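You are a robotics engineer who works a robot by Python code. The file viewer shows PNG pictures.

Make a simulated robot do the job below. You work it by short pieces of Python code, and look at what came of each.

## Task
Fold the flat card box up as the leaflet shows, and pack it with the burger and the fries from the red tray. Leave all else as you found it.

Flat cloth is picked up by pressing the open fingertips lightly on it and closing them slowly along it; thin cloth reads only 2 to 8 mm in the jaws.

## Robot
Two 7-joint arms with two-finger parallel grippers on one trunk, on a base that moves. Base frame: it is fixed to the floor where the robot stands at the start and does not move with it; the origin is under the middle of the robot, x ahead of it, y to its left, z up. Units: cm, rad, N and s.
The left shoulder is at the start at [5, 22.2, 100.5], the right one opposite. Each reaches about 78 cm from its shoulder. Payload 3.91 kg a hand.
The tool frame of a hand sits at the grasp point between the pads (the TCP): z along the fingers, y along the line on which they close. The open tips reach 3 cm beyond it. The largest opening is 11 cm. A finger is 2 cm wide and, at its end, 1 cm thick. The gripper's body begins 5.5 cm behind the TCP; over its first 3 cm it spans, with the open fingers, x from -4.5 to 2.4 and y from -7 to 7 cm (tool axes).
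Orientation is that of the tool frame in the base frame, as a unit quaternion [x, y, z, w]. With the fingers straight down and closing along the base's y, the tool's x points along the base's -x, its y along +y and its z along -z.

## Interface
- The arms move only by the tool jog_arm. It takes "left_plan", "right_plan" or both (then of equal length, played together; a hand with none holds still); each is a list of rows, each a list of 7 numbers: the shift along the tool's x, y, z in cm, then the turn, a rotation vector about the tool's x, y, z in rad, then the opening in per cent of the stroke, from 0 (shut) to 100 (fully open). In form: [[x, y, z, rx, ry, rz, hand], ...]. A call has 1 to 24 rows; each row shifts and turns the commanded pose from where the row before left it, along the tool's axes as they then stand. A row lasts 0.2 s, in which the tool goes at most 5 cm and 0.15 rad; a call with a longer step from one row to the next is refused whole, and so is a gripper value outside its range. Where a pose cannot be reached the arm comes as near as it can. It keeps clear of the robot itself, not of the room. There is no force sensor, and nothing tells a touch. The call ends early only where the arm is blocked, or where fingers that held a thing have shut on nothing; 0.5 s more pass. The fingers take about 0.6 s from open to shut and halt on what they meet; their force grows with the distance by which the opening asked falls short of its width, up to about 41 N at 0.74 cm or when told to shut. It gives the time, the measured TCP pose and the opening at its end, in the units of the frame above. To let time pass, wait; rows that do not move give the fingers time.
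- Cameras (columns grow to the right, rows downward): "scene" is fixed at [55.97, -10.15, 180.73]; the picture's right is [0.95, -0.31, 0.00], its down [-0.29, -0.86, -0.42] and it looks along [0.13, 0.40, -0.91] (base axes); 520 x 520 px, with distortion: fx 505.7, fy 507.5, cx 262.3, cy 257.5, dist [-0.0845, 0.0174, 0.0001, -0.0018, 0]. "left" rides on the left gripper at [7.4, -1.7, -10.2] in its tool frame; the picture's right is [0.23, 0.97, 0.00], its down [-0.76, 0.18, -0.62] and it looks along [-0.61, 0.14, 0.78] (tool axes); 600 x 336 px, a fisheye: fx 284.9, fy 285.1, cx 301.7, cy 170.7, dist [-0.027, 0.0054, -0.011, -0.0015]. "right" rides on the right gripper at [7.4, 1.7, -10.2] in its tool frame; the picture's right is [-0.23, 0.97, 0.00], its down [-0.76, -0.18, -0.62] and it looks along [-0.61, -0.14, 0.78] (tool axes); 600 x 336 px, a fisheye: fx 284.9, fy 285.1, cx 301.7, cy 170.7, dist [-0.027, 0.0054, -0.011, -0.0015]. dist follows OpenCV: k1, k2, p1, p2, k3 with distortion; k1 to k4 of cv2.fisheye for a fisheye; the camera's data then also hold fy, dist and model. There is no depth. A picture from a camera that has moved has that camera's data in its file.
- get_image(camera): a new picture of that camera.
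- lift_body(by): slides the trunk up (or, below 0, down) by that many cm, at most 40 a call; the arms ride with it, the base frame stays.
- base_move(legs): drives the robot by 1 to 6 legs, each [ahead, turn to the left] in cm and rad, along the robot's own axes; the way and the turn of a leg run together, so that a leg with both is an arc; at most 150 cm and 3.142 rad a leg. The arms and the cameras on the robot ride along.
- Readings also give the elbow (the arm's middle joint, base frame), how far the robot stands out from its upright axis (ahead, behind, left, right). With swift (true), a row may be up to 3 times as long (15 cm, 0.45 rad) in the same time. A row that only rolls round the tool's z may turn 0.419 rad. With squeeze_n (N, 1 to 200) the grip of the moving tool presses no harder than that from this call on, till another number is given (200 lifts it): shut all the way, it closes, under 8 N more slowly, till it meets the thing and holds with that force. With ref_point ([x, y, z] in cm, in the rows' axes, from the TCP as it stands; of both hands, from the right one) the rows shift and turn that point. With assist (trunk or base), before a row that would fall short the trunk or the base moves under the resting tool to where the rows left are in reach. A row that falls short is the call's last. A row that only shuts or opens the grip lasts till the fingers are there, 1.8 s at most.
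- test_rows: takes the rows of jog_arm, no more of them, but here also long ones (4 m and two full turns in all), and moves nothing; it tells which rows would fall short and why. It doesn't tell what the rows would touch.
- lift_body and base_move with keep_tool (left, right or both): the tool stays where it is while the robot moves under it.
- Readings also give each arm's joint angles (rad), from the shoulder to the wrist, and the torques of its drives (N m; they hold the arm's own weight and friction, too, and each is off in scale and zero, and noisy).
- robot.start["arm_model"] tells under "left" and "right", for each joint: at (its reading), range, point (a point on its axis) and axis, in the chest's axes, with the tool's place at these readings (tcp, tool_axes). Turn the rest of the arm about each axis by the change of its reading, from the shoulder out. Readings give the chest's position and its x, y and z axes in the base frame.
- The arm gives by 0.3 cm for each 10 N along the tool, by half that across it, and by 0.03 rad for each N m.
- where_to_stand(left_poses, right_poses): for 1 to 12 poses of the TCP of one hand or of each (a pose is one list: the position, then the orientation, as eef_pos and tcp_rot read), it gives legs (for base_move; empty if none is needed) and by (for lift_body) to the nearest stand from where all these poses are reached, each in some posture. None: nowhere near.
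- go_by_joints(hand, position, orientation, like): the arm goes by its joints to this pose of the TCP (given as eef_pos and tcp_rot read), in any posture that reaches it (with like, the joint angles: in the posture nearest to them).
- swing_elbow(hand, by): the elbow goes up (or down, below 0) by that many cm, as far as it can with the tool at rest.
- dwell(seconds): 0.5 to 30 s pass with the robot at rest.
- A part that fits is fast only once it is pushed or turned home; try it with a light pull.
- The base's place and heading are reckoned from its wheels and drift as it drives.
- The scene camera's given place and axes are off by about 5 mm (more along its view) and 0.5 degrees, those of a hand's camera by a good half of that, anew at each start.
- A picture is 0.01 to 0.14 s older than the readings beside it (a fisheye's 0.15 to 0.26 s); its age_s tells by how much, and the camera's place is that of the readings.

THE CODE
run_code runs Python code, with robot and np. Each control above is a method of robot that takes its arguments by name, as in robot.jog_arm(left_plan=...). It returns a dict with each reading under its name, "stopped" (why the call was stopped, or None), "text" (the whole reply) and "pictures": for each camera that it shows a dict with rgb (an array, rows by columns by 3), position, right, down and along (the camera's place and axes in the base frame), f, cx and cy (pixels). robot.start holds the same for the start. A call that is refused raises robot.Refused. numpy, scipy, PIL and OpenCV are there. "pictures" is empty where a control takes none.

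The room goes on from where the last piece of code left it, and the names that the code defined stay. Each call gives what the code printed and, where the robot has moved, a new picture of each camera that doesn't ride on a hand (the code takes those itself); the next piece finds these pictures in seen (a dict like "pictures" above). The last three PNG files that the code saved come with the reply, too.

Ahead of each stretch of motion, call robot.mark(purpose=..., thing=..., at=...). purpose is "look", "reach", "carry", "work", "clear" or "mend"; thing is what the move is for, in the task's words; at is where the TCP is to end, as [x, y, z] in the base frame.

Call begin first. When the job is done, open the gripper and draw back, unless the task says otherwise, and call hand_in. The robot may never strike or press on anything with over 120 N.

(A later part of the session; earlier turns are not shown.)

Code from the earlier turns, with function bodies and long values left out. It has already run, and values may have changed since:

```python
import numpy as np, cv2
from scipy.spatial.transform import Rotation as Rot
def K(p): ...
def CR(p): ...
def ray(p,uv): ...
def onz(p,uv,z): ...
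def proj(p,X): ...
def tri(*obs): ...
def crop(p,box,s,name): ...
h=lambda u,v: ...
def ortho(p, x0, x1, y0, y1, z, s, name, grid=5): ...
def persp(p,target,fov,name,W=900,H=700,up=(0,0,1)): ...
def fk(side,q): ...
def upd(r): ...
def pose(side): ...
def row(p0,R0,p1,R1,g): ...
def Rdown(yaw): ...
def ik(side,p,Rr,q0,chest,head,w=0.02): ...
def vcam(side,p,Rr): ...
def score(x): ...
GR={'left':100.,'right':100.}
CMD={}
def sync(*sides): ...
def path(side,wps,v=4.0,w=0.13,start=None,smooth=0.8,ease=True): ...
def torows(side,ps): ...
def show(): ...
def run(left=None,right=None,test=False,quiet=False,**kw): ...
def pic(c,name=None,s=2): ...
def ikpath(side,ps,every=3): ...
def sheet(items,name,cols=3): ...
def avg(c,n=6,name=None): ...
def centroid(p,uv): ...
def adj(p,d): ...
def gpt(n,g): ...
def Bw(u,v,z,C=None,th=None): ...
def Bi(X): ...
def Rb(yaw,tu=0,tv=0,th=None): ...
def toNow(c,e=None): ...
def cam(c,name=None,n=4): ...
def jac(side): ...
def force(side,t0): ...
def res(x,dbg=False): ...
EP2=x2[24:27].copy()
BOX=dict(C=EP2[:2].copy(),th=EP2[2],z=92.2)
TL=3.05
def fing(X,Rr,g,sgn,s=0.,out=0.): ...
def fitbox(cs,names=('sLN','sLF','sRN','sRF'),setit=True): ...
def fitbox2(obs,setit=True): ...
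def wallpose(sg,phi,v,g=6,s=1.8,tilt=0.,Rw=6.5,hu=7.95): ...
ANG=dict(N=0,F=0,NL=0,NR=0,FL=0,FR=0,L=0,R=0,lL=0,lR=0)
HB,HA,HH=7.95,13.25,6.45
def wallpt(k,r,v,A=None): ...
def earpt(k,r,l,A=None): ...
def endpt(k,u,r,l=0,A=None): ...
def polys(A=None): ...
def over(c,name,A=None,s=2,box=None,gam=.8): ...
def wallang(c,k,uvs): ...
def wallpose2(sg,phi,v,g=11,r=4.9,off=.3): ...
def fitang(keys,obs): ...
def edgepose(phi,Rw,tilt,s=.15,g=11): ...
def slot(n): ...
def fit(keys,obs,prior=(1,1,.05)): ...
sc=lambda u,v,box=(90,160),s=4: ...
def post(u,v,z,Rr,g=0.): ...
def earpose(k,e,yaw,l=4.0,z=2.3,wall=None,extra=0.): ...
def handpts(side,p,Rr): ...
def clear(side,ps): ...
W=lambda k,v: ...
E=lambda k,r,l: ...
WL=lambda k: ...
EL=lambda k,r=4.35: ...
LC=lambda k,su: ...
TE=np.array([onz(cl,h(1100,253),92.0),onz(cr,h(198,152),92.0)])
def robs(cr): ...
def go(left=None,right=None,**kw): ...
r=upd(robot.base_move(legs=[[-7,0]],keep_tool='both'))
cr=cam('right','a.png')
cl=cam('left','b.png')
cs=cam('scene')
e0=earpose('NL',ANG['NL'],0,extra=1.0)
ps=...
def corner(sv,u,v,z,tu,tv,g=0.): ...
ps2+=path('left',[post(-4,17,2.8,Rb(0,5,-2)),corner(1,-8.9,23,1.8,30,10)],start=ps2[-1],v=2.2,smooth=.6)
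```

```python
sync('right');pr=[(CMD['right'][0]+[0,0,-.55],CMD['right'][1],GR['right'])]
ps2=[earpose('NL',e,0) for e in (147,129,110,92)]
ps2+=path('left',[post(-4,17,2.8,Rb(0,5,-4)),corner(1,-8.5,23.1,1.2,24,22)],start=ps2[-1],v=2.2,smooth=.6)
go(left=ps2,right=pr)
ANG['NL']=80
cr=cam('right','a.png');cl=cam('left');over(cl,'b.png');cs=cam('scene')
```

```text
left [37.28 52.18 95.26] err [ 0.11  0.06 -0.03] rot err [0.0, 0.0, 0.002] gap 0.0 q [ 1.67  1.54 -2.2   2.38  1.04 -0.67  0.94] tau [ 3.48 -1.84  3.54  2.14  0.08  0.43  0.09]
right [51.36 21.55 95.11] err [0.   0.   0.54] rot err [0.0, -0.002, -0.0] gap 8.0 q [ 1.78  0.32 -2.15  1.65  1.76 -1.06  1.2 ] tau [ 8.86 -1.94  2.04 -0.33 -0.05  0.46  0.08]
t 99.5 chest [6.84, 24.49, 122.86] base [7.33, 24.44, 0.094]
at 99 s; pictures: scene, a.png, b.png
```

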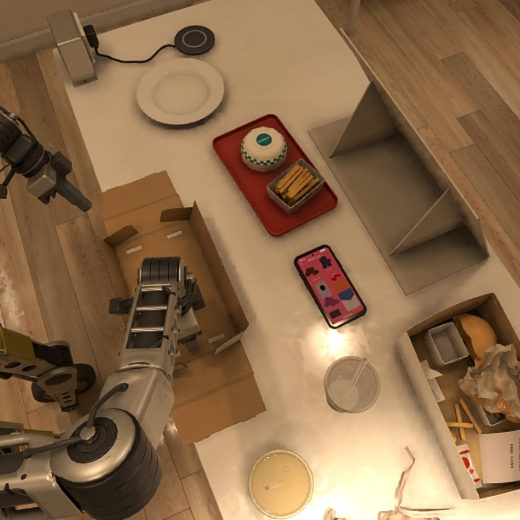

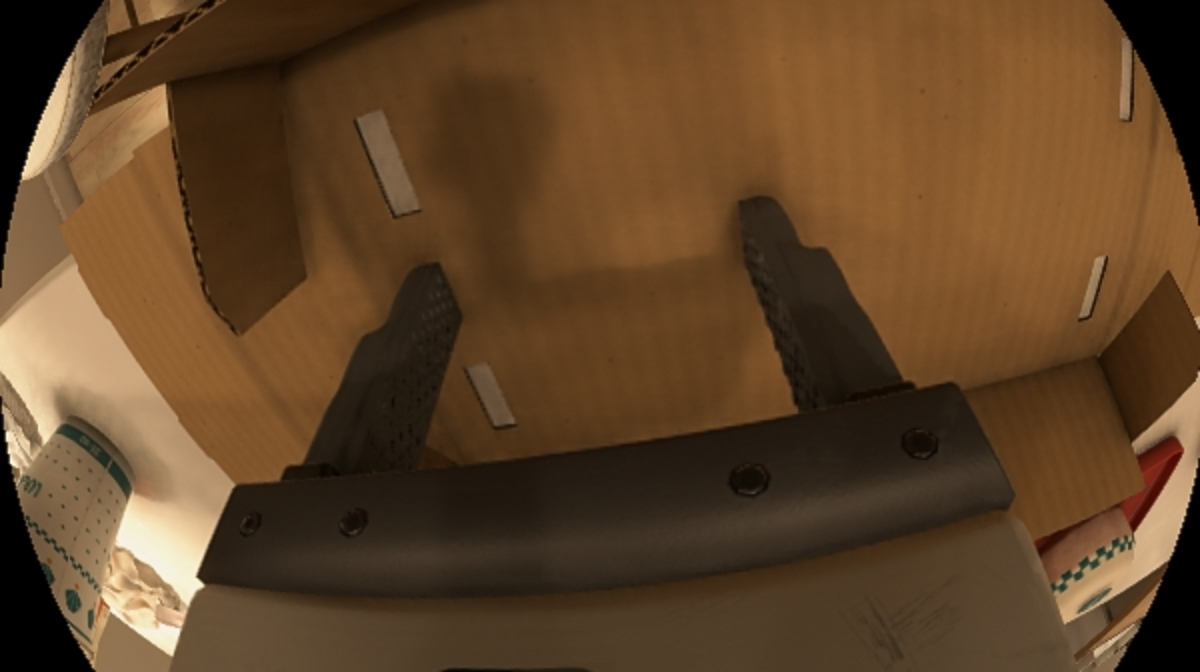

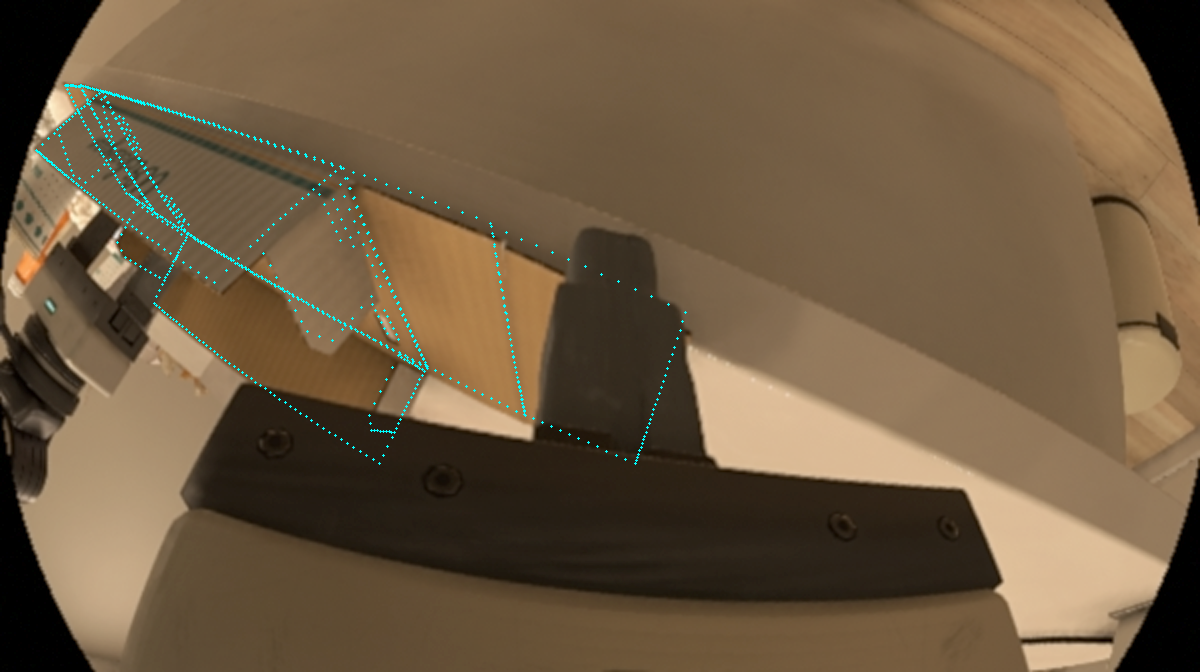

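```python
def robs(cr): return [(cr,slot('sRN'),centroid(cr,h(389,163))),(cr,slot('sRF'),centroid(cr,h(490,396))),(cr,slot('sLF'),h(1093,288)),(cr,LC('R',-1),h(61,228))]
SE=lambda k,su:(lambda A:[endpt(k,su*7.9,1,0,A),endpt(k,su*7.9,6,0,A)])
fit(['F','N','FL','NL'],robs(cr)+[(cr,W('N',-1),h(93,110)),(cr,W('F',1),h(1146,485)),(cr,E('FL',.3,5.85),h(1169,270)),(cl,W('N',1),h(220,293)),(cl,E('NL',3.6,5.85),h(330,355)),(cl,LC('L',-1),h(691,332)),(cl,SE('L',-1),h(420,213)),(cl,SE('L',1),h(475,399))])
print('table edge',Bi(onz(cl,[h(690,346),h(900,440)],92.0)),Bi(onz(cr,h(70,254),92)))
keepB=dict(BOX);keepA=dict(ANG)
fit([],[(cs,slot('sLN'),centroid(cs,(134,250))),(cs,slot('sLF'),centroid(cs,(175,236))),(cs,LC('L',1),(165,171.5)),(cs,LC('R',1),(265.5,411))])
print(BOX,keepB)
# bring the scene camera into the present odometry frame
dth=keepB['th']-BOX['th'];EP2[:2]=Rot.from_euler('z',dth).apply([*(EP2[:2]-BOX['C']),0])[:2]+keepB['C'];EP2[2]+=dth
BOX.update(keepB)
p,Rr=pose('left');print('corner',Bi(p+Rr.apply([-1,-.85,TL])))
```

```text
box [50.85 28.62] 0.1078 {'F': (74.3, 1.5), 'N': (80.8, 0.8), 'FL': (79.4, 3.3), 'NL': (82.4, 1.6)} res [-0.5  1.1  0.3  1.   0.2 -1.  -0.7  0.2  0.7 -1.  -0.1  0.6  0.  -0.3
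  0.1  1.5  0.4 -1.1 -1.   0.1  0.9  0.1]
table edge [[-6.14 26.82 -0.2 ]
 [-6.14 34.77 -0.2 ]] [ -6.24 -26.88  -0.2 ]
box [50.89 28.43] 0.1004 {} res [-0.2  0.7  0.4  0.4  0.1 -0.9 -0.2 -0.3]
{'C': array([50.89, 28.43]), 'th': np.float64(0.1003953112591086), 'z': 92.2} {'C': array([50.85, 28.62]), 'th': np.float64(0.1077851715283048), 'z': 92.2}
corner [-9.   22.98  1.17]
at 99 s; pictures: none, as the robot has not moved
```

```python
def hookrows(sv,ue=-6.65):
    a=[(ue-1.45,22.8,-.2,24,22,0),(ue-.7,22.4,-1.6,24,22,0),(ue-.1,22.1,-2.5,24,22,0),(ue,22.1,-2.2,24,22,0),(ue,22.1,-1,24,22,0),(ue+.05,22.0,.8,24,22,0),(ue+.1,21.6,2.7,24,22,0),(ue+.15,20.9,4.5,24,22,0)]
    b=[(-6.3,19.9,6.2,24,22,0),(-5.7,18.6,7.6,21,21,0),(-4.4,17.1,8.7,16,19,0),(-2.8,15.5,9.4,10,16,1.5),(-1.2,13.9,9.8,4,13,3.2),(0,12.3,10.0,0,10,4.6)]
    return [corner(sv,*x) for x in a],[corner(sv,*x) for x in b]
pa,pb=hookrows(1)
run(left=pa+pb,test=True)
robot.mark(purpose='work',thing='left end wall of the card box',at=pb[-1][0].tolist())
go(left=pa)
cr=cam('right','a.png');cl=cam('left','b.png')
```

```text
TEST 14 every row is in reach
left [39.91 50.52 98.58] err [-0.09  0.11 -0.01] rot err [-0.0, 0.002, 0.002] gap 0.0 q [ 1.72  1.44 -2.09  2.37  1.16 -0.76  0.98] tau [ 4.64 -2.09  4.33  1.49 -0.21  0.74  0.1 ]
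right [51.26 21.74 95.06] err [-0.1   0.19  0.49] rot err [0.0, -0.002, 0.008] gap 8.0 q [ 1.78  0.32 -2.15  1.64  1.76 -1.06  1.21] tau [ 8.55 -1.24  1.51  0.04 -0.1  -0.01 -0.28]
t 101.5 chest [6.85, 24.51, 122.86] base [7.33, 24.45, 0.094]
at 101 s; pictures: scene, a.png, b.png
```

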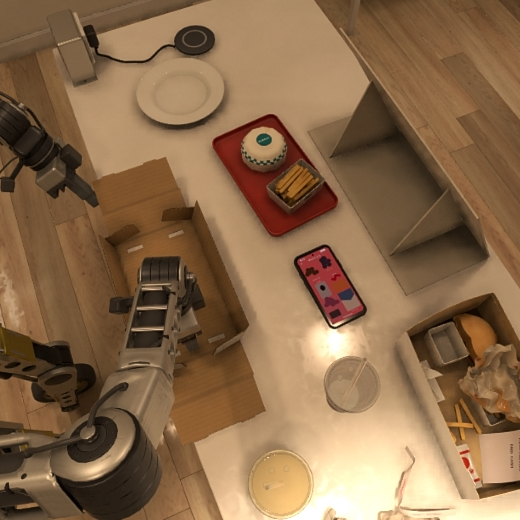

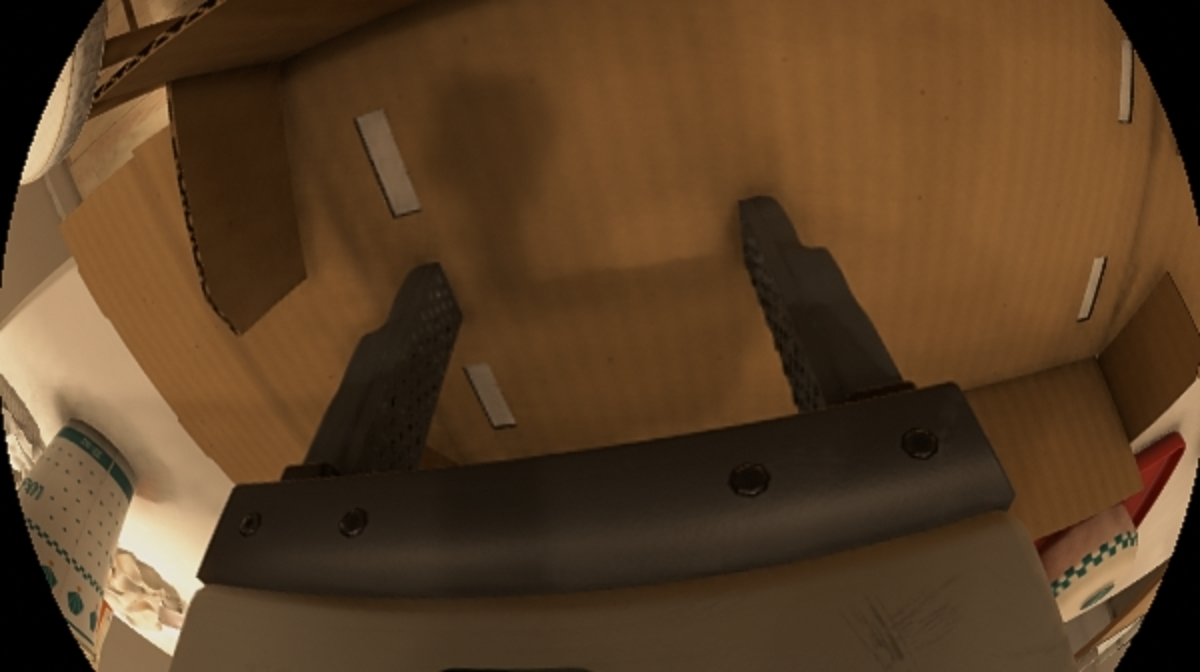

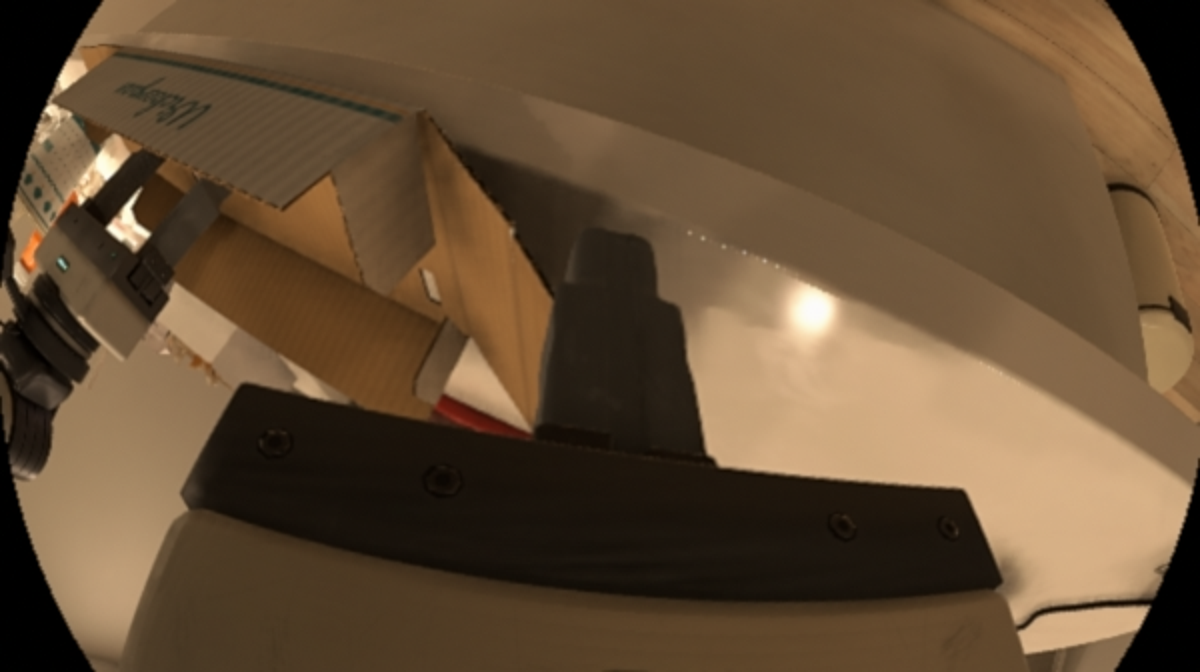

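```python
go(left=pb)
cr=cam('right','a.png');cl=cam('left','b.png')
```

```text
left [ 48.07  44.26 104.36] err [-0.07 -0.09 -0.3 ] rot err [-0.006, 0.006, 0.007] gap 4.63 q [ 1.83  0.8  -1.9   1.86  1.8  -1.25  1.01] tau [ 8.01 -1.02  4.6  -0.3   0.1   0.37  0.07]
right [51.55 21.64 95.2 ] err [0.19 0.09 0.63] rot err [0.002, -0.006, 0.006] gap 8.0 q [ 1.78  0.32 -2.15  1.64  1.76 -1.06  1.21] tau [ 7.48 -0.59  1.26  0.91  0.24 -0.18 -0.19]
t 103.1 chest [6.89, 24.53, 122.86] base [7.33, 24.45, 0.094]
at 103 s; pictures: scene, a.png, b.png
```

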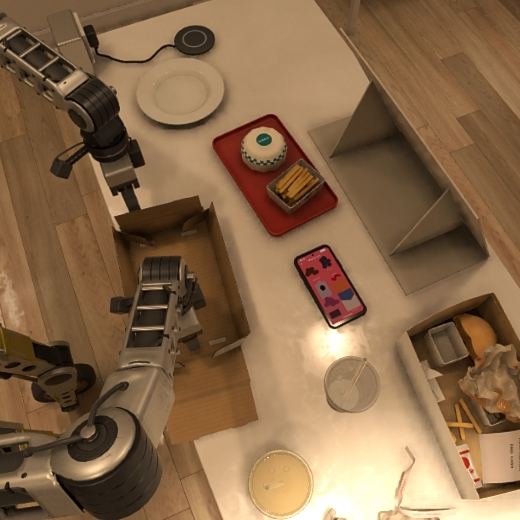

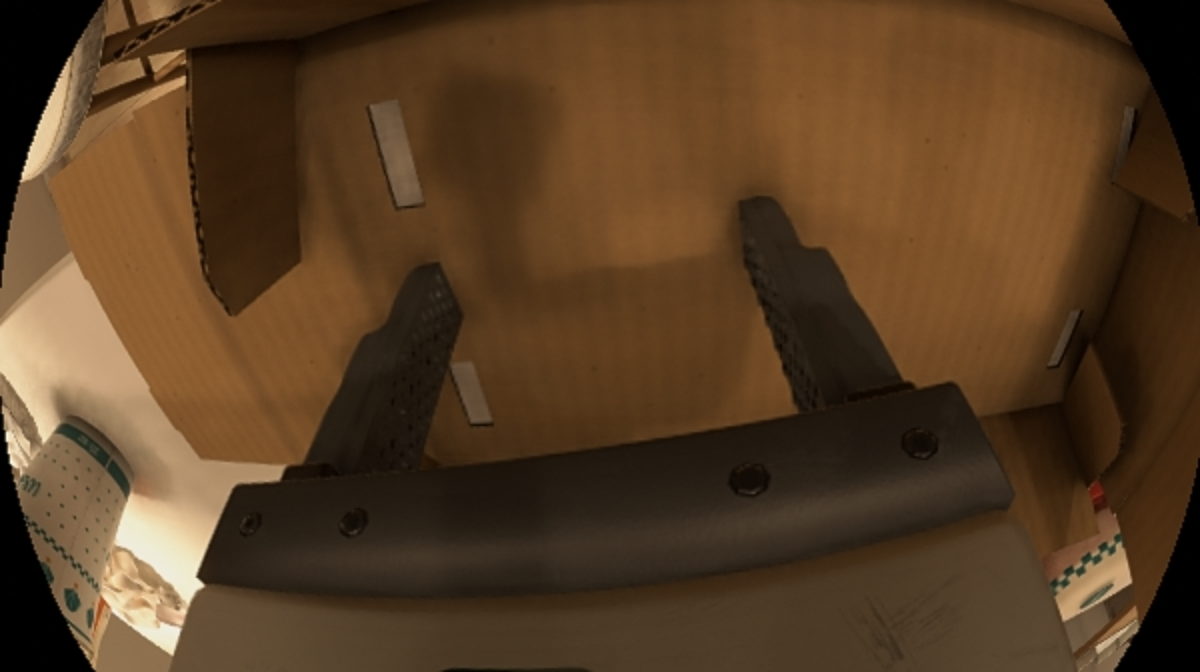

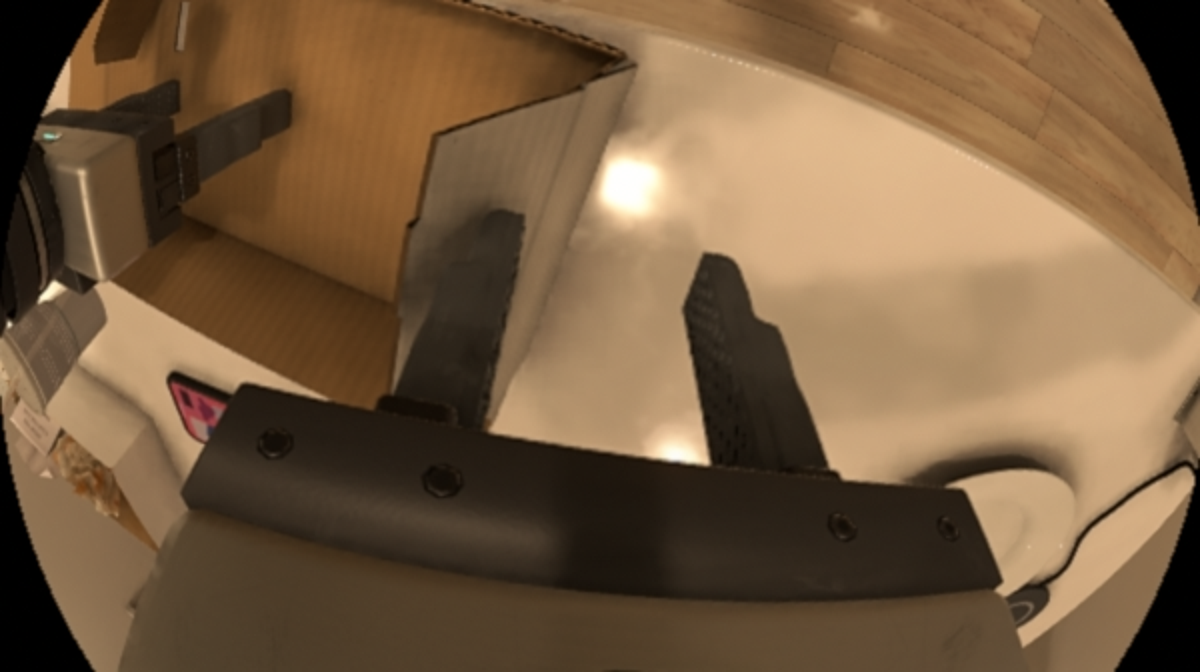

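```python
cs=cam('scene')
HW,HL=6.47,6.72
LC=lambda k,su:(lambda A:endpt(k,su*7.38,HW,HL,A))
WC=lambda k,su:(lambda A:endpt(k,su*7.9,HW,0,A))
def polys(A=None):
    o=[[(-HB,-HA,0),(HB,-HA,0),(HB,HA,0),(-HB,HA,0)]]
    for k in 'NF': o.append([wallpt(k,r,v,A) for r,v in ((0,-13.14),(HH,-13.14),(HH,13.14),(0,13.14))])
    for k in ('NL','NR','FL','FR'): o.append([earpt(k,r,l,A) for r,l in ((.3,0),(4.35,0),(4.35,4.5),(3.6,5.85),(.3,5.85))])
    for k in 'LR':
        o.append([endpt(k,u,r,0,A) for u,r in ((-7.9,0),(-7.9,HW),(7.9,HW),(7.9,0))]);o.append([endpt(k,u,HW,l,A) for u,l in ((-7.75,0),(-7.38,HL),(7.38,HL),(7.75,0))])
    for su in (1,-1):
        for sv in (1,-1): o.append([(su*u,sv*v,0) for u,v in ((2.65,10.97),(5.7,10.97),(5.7,11.83),(2.65,11.83))])
    return o
ANG.update(L=95,lL=10,NL=110,FL=110);BOX['th']=0.01;BOX['C']=BOX['C']+[.9,0]
def robs(cr): return [(cr,slot('sRN'),centroid(cr,h(396,154))),(cr,slot('sRF'),centroid(cr,h(472,394))),(cr,slot('sLF'),h(1064,339)),(cr,LC('R',-1),h(49,176))]
fit(['F','N','FL','NL','L','lL'],robs(cr)+[(cr,W('N',-1),h(113,58)),(cr,W('F',1),h(1099,532)),(cr,E('FL',.3,5.85),h(1091,343)),(cr,E('FL',3.6,5.85),h(1124,424)),(cr,E('NL',.3,5.85),h(1114,181)),(cr,E('NL',3.6,5.85),h(1187,219)),(cl,W('N',1),h(627,56)),(cl,LC('L',-1),h(434,134)),(cl,WC('L',-1),h(586,85)),(cs,LC('R',1),(258,420.5)),(cs,LC('L',1),(197.5,196)),(cs,LC('L',-1),(115,217))],prior=(3,3,.3))
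over(cr,'a.png');over(cl,'b.png');over(cs,'c.png',s=5,box=(90,160,290,450))
p,Rr=pose('left');print('corner',Bi(p+Rr.apply([-1,-3.15,TL])),'holder',Bi(pose('right')[0]))
```

```text
box [52.23 28.69] -0.0215 {'F': (73.9, 0.8), 'N': (80.4, 0.5), 'FL': (113.1, 0.9), 'NL': (124.8, 1.3), 'L': (97.8, 0.9), 'lL': (6.5, 1.6)} res [-0.1 -0.3 -0.2  0.5  0.6 -0.2 -0.5  0.9  0.9 -0.2 -0.1  0.7  0.2  0.2
 -0.3 -0.4  1.  -0.  -2.4  0.  -0.6 -0.2 -0.1  0.7  0.4 -1.9 -0.9 -0.7
  1.   0.5 -0.2  0.2]
corner [-3.08 12.01  9.68] holder [-0.53 -7.06  3.  ]
at 103 s; pictures: a.png, b.png, c.png
```

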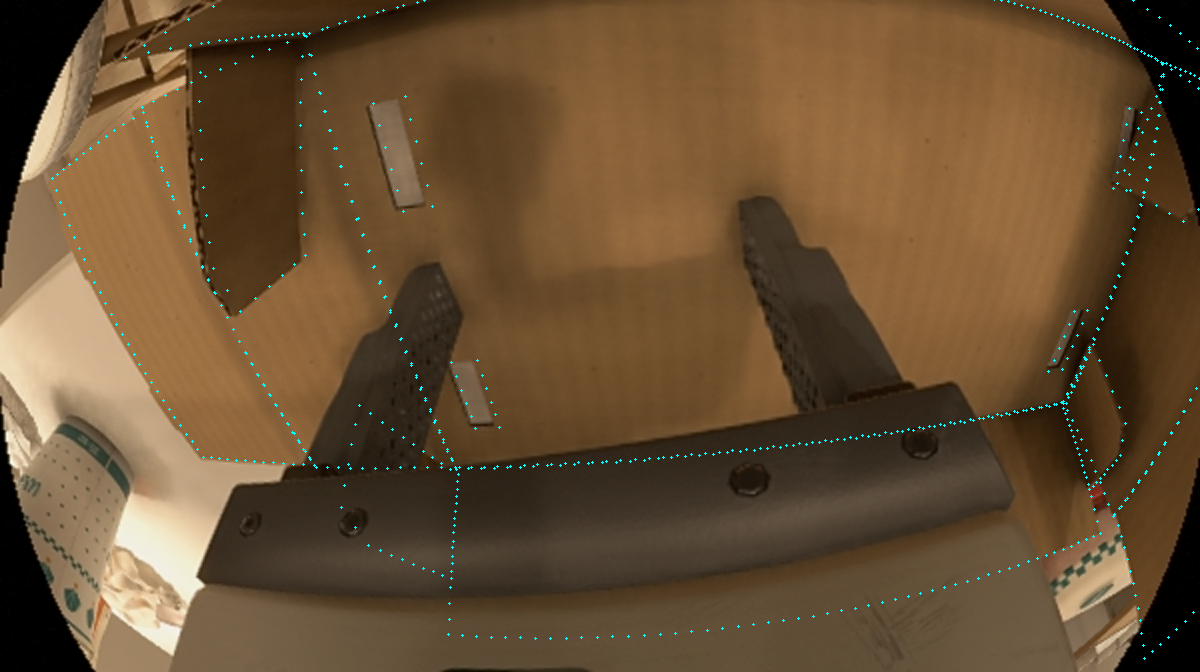

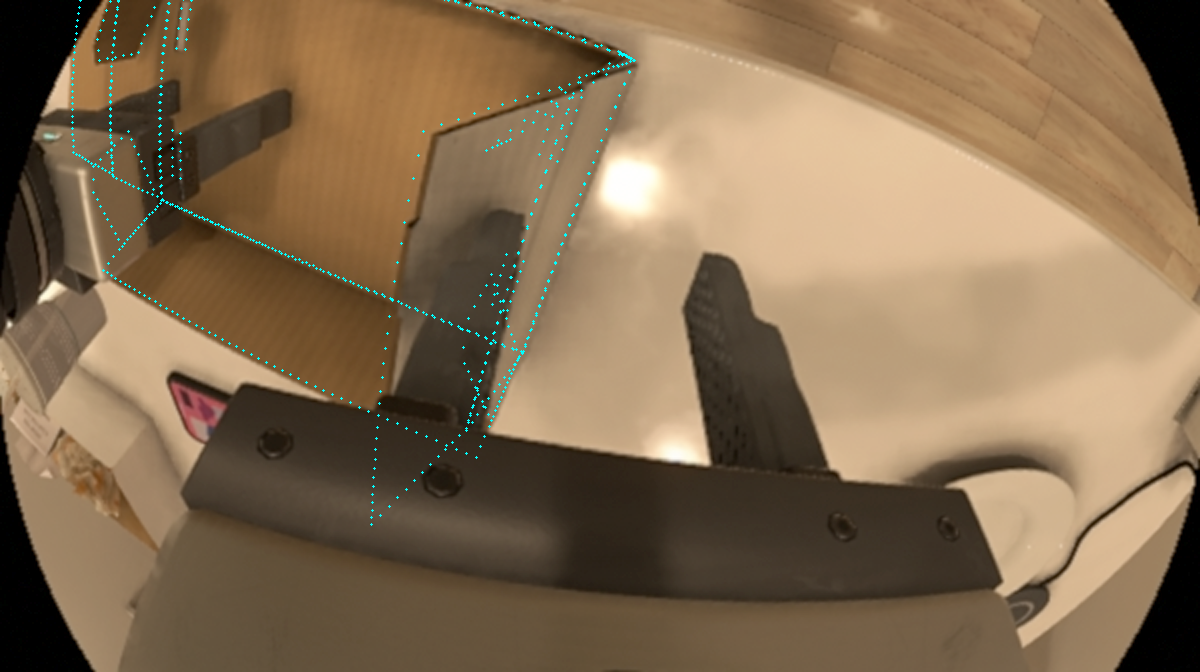

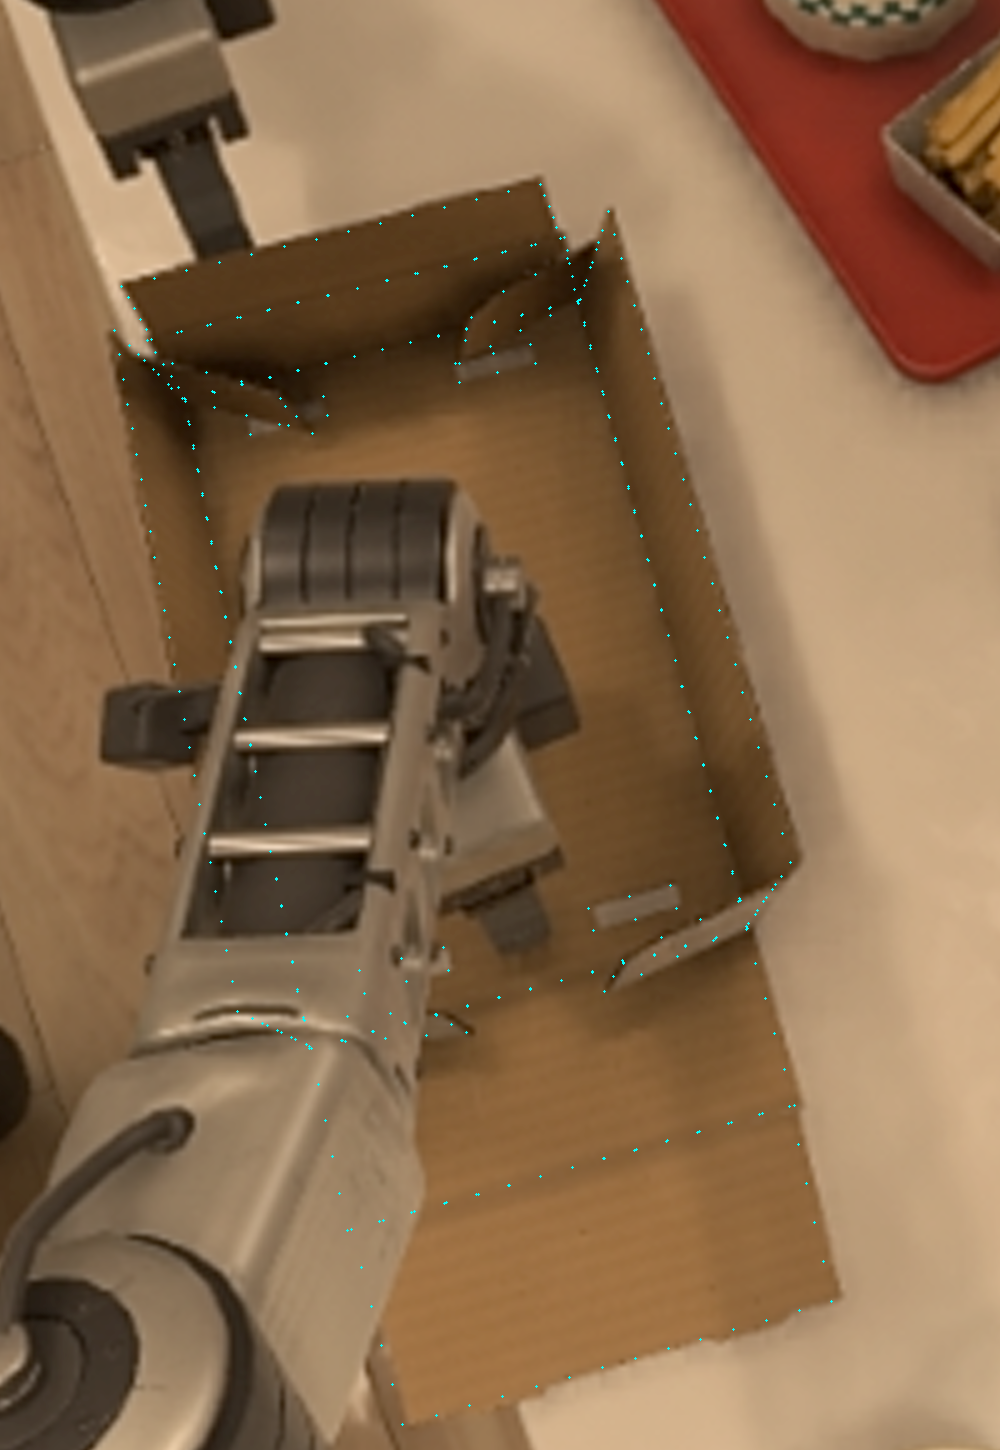

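```python
def lippose(sv,u,al,be,l,tv,g,yaw=0):
    k='L' if sv>0 else 'R';A={k:al,'l'+k:be};X=endpt(k,u,HW,l,A);c=np.radians(al+be)
    X=X+.1*np.array([0,sv*np.sin(c),-np.cos(c)]);Rr=Rb(yaw,0,-sv*tv)
    return (Bw(*X)-Rr.apply([0,-sv*(g/2+.8),TL]),Rr,g/11*100)
ps=[lippose(1,u,al,be,l,tv,g,y) for u,al,be,l,tv,g,y in ((-4,96,20,3.7,8,4.8,5.5),(-3.9,94,37,3.9,6,5,3.5),(-3.8,93,54,4.05,3,5,1.5),(-3.7,92,70,4.2,1,5,0),(-3.7,92,85,4.3,0,5,0))]
print([Bi(p[0]).round(1).tolist() for p in ps])
robot.mark(purpose='work',thing='left lip of the card box (roll it in, tabs into the slots)',at=Bw(-3.7,12.7,5).tolist())
go(left=ps)
cr=cam('right','a.png');cl=cam('left','b.png');cs=cam('scene');crop(cs,(90,160,250,300),6,'c.png')
```

```text
[[-4.3, 14.6, 12.3], [-4.1, 13.9, 12.1], [-3.9, 13.0, 11.6], [-3.7, 12.4, 10.8], [-3.7, 12.0, 9.8]]
left [ 48.81  40.61 102.12] err [ 0.02 -0.19  0.15] rot err [0.002, -0.002, 0.004] gap 5.01 q [ 1.82  0.58 -1.95  1.8   1.73 -1.29  1.04] tau [ 6.89 -0.51  3.05 -0.95 -0.2  -0.19  0.07]
right [51.54 21.64 95.2 ] err [0.18 0.09 0.63] rot err [0.002, -0.008, 0.004] gap 8.01 q [ 1.78  0.32 -2.15  1.64  1.75 -1.05  1.21] tau [ 7.66 -1.41  1.21  0.64  0.31 -0.47 -0.03]
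t 104.5 chest [6.81, 24.46, 122.96] base [7.33, 24.44, 0.094]
at 105 s; pictures: scene, a.png, b.png, c.png
```

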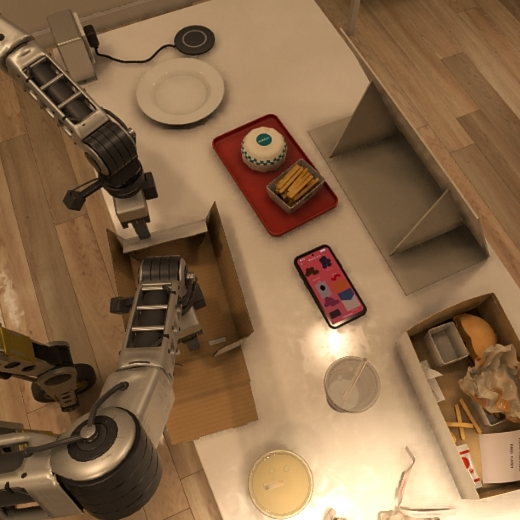

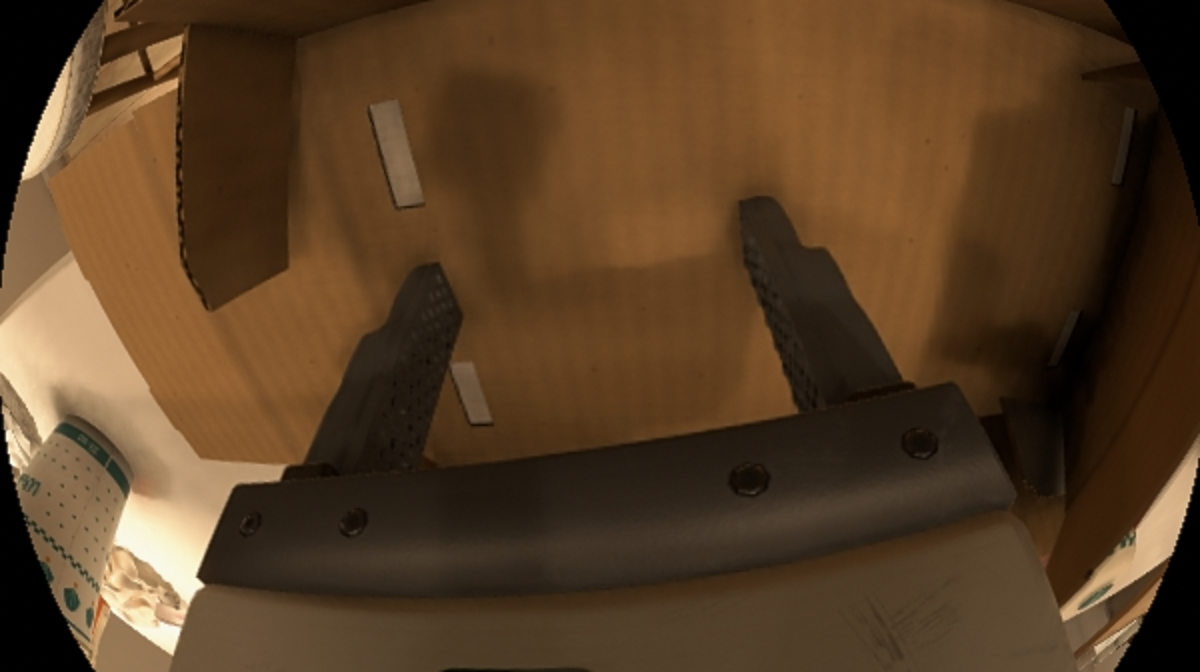

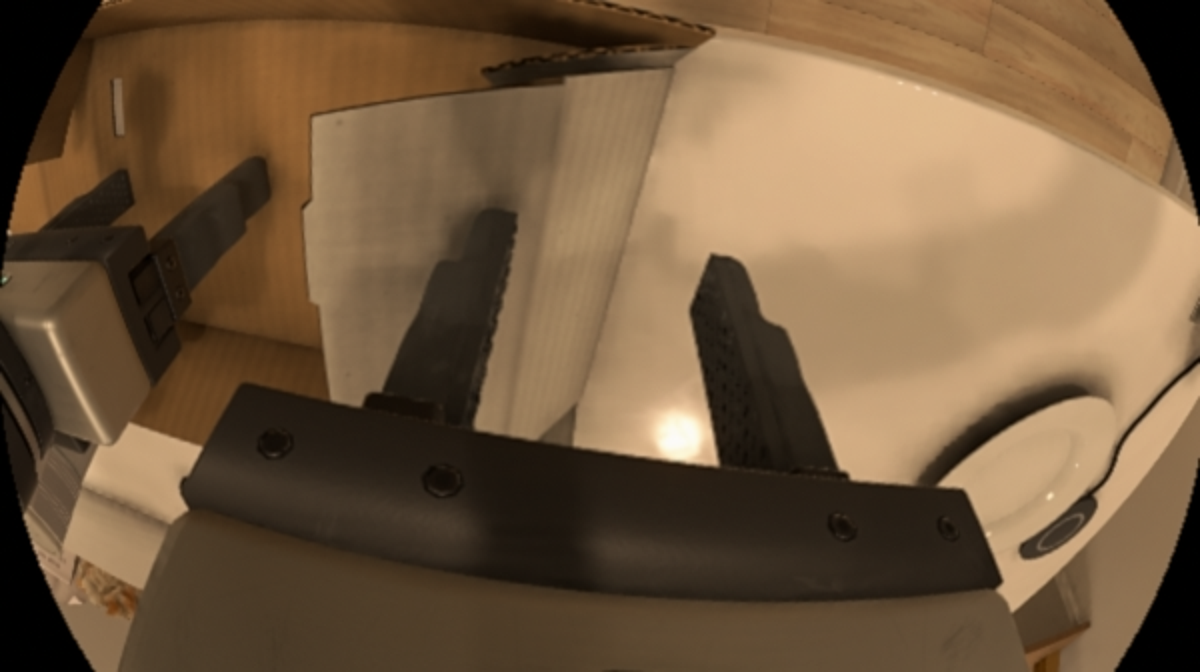

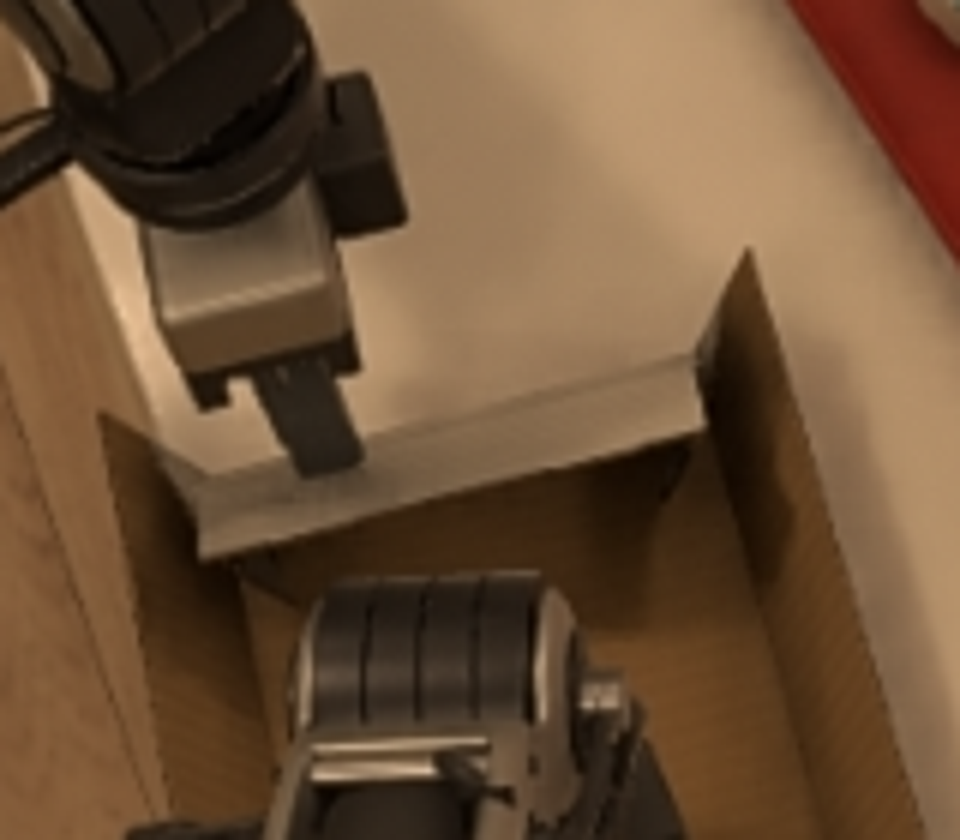

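```python
ANG.update(L=115,lL=30,NL=160,FL=150)
fit(['F','N','FL','NL','L','lL'],robs(cr)+[(cr,W('N',-1),h(122,20)),(cr,E('FL',.3,5.85),h(1001,398)),(cr,E('NL',.3,5.85),h(1082,77)),(cl,W('N',1),h(714,32)),(cl,E('NL',3.6,5.85),h(483,72)),(cl,LC('L',-1),h(310,115)),(cl,WC('L',-1),h(566,76)),(cs,LC('R',1),(258,420.5)),(cs,LC('L',1),sc(706,430,s=6)),(cs,LC('L',-1),sc(199,560,s=6)),(cs,W('F',1),sc(750,246,s=6)),(cs,W('N',1),sc(100,411,s=6))])
over(cl,'b.png')
p,Rr=pose('left');print('corner',Bi(p+Rr.apply([0,-3.3,TL])),'apex',endpt('L',0,HW),'end',endpt('L',0,HW,HL))
print(force('left',np.array([8.3,-.5,4.1,-.6,0,0,0])))
```

```text
box [52.11 28.54] -0.0154 {'F': (68.2, 1.8), 'N': (73.7, 0.7), 'FL': (155.5, 1.2), 'NL': (161.5, 0.7), 'L': (120.8, 1.0), 'lL': (14.4, 2.4)} res [ 0.4  0.   0.2  0.1 -0.6 -1.   1.   1.2 -1.3 -0.9  0.2  0.3 -0.1  0.5
 -0.8  1.6  1.2 -0.6 -1.4  0.6  0.8 -2.6 -0.6 -0.4 -0.7 -0.2  0.2 -0.2
 -0.3  1.4  2.5  0.1]
corner [-3.52  8.71  6.88] apex [0.   9.94 5.49] end [ 0.    5.17 10.22]
[ 1.23  0.34 -4.15]
at 105 s; pictures: b.png
```

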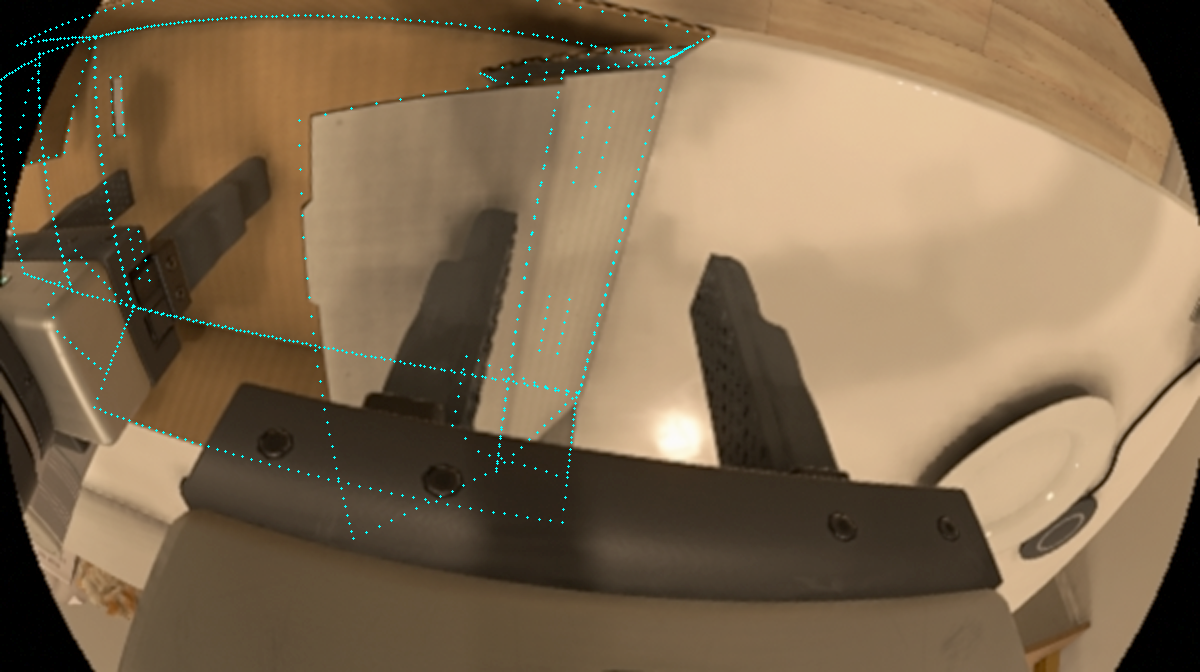

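```python
robot.mark(purpose='mend',thing='left lip of the card box',at=lippose(1,-3.5,92,14,5.6,0,5)[0].tolist())
ps=[lippose(1,-3.5,al,be,l,0,g) for al,be,l,g in ((113,14,2.6,5),(105,14,3.8,5),(97,14,4.9,5),(91,14,5.6,5))]
go(left=ps,quiet=True);c1=cam('left');c2=cam('right')
robot.mark(purpose='work',thing='left lip of the card box (roll it in, tabs into the slots)',at=Bw(-3.5,12.7,5).tolist())
ps=[lippose(1,-3.5,al,be,l,0,g) for al,be,l,g in ((90,24,5.6,5),(89,36,5.55,5),(88,48,5.5,5))]
go(left=ps)
cr=cam('right');cl=cam('left');cs=cam('scene');crop(cs,(90,160,250,300),6,'c.png')
sheet([(c1,(0,0,600,260),2),(cl,(0,0,600,260),2)],'a.png',1);sheet([(c2,(400,0,600,336),3),(cr,(400,0,600,336),3)],'b.png',2)
```

```text
left [ 48.87  41.55 105.64] err [0.06 0.07 0.1 ] rot err [-0.0, -0.004, -0.001] gap 5.01 q [ 1.89  0.61 -1.92  1.8   1.79 -1.35  1.02] tau [ 7.78 -1.29  4.16 -0.71  0.01  0.11  0.05]
right [51.53 21.63 95.2 ] err [0.17 0.08 0.63] rot err [0.002, -0.004, 0.002] gap 8.01 q [ 1.78  0.32 -2.15  1.64  1.76 -1.06  1.21] tau [ 7.81 -1.13  1.25  0.71  0.24 -0.26 -0.06]
t 107.5 chest [6.84, 24.47, 122.94] base [7.33, 24.45, 0.094]
at 107 s; pictures: scene, c.png, a.png, b.png
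```

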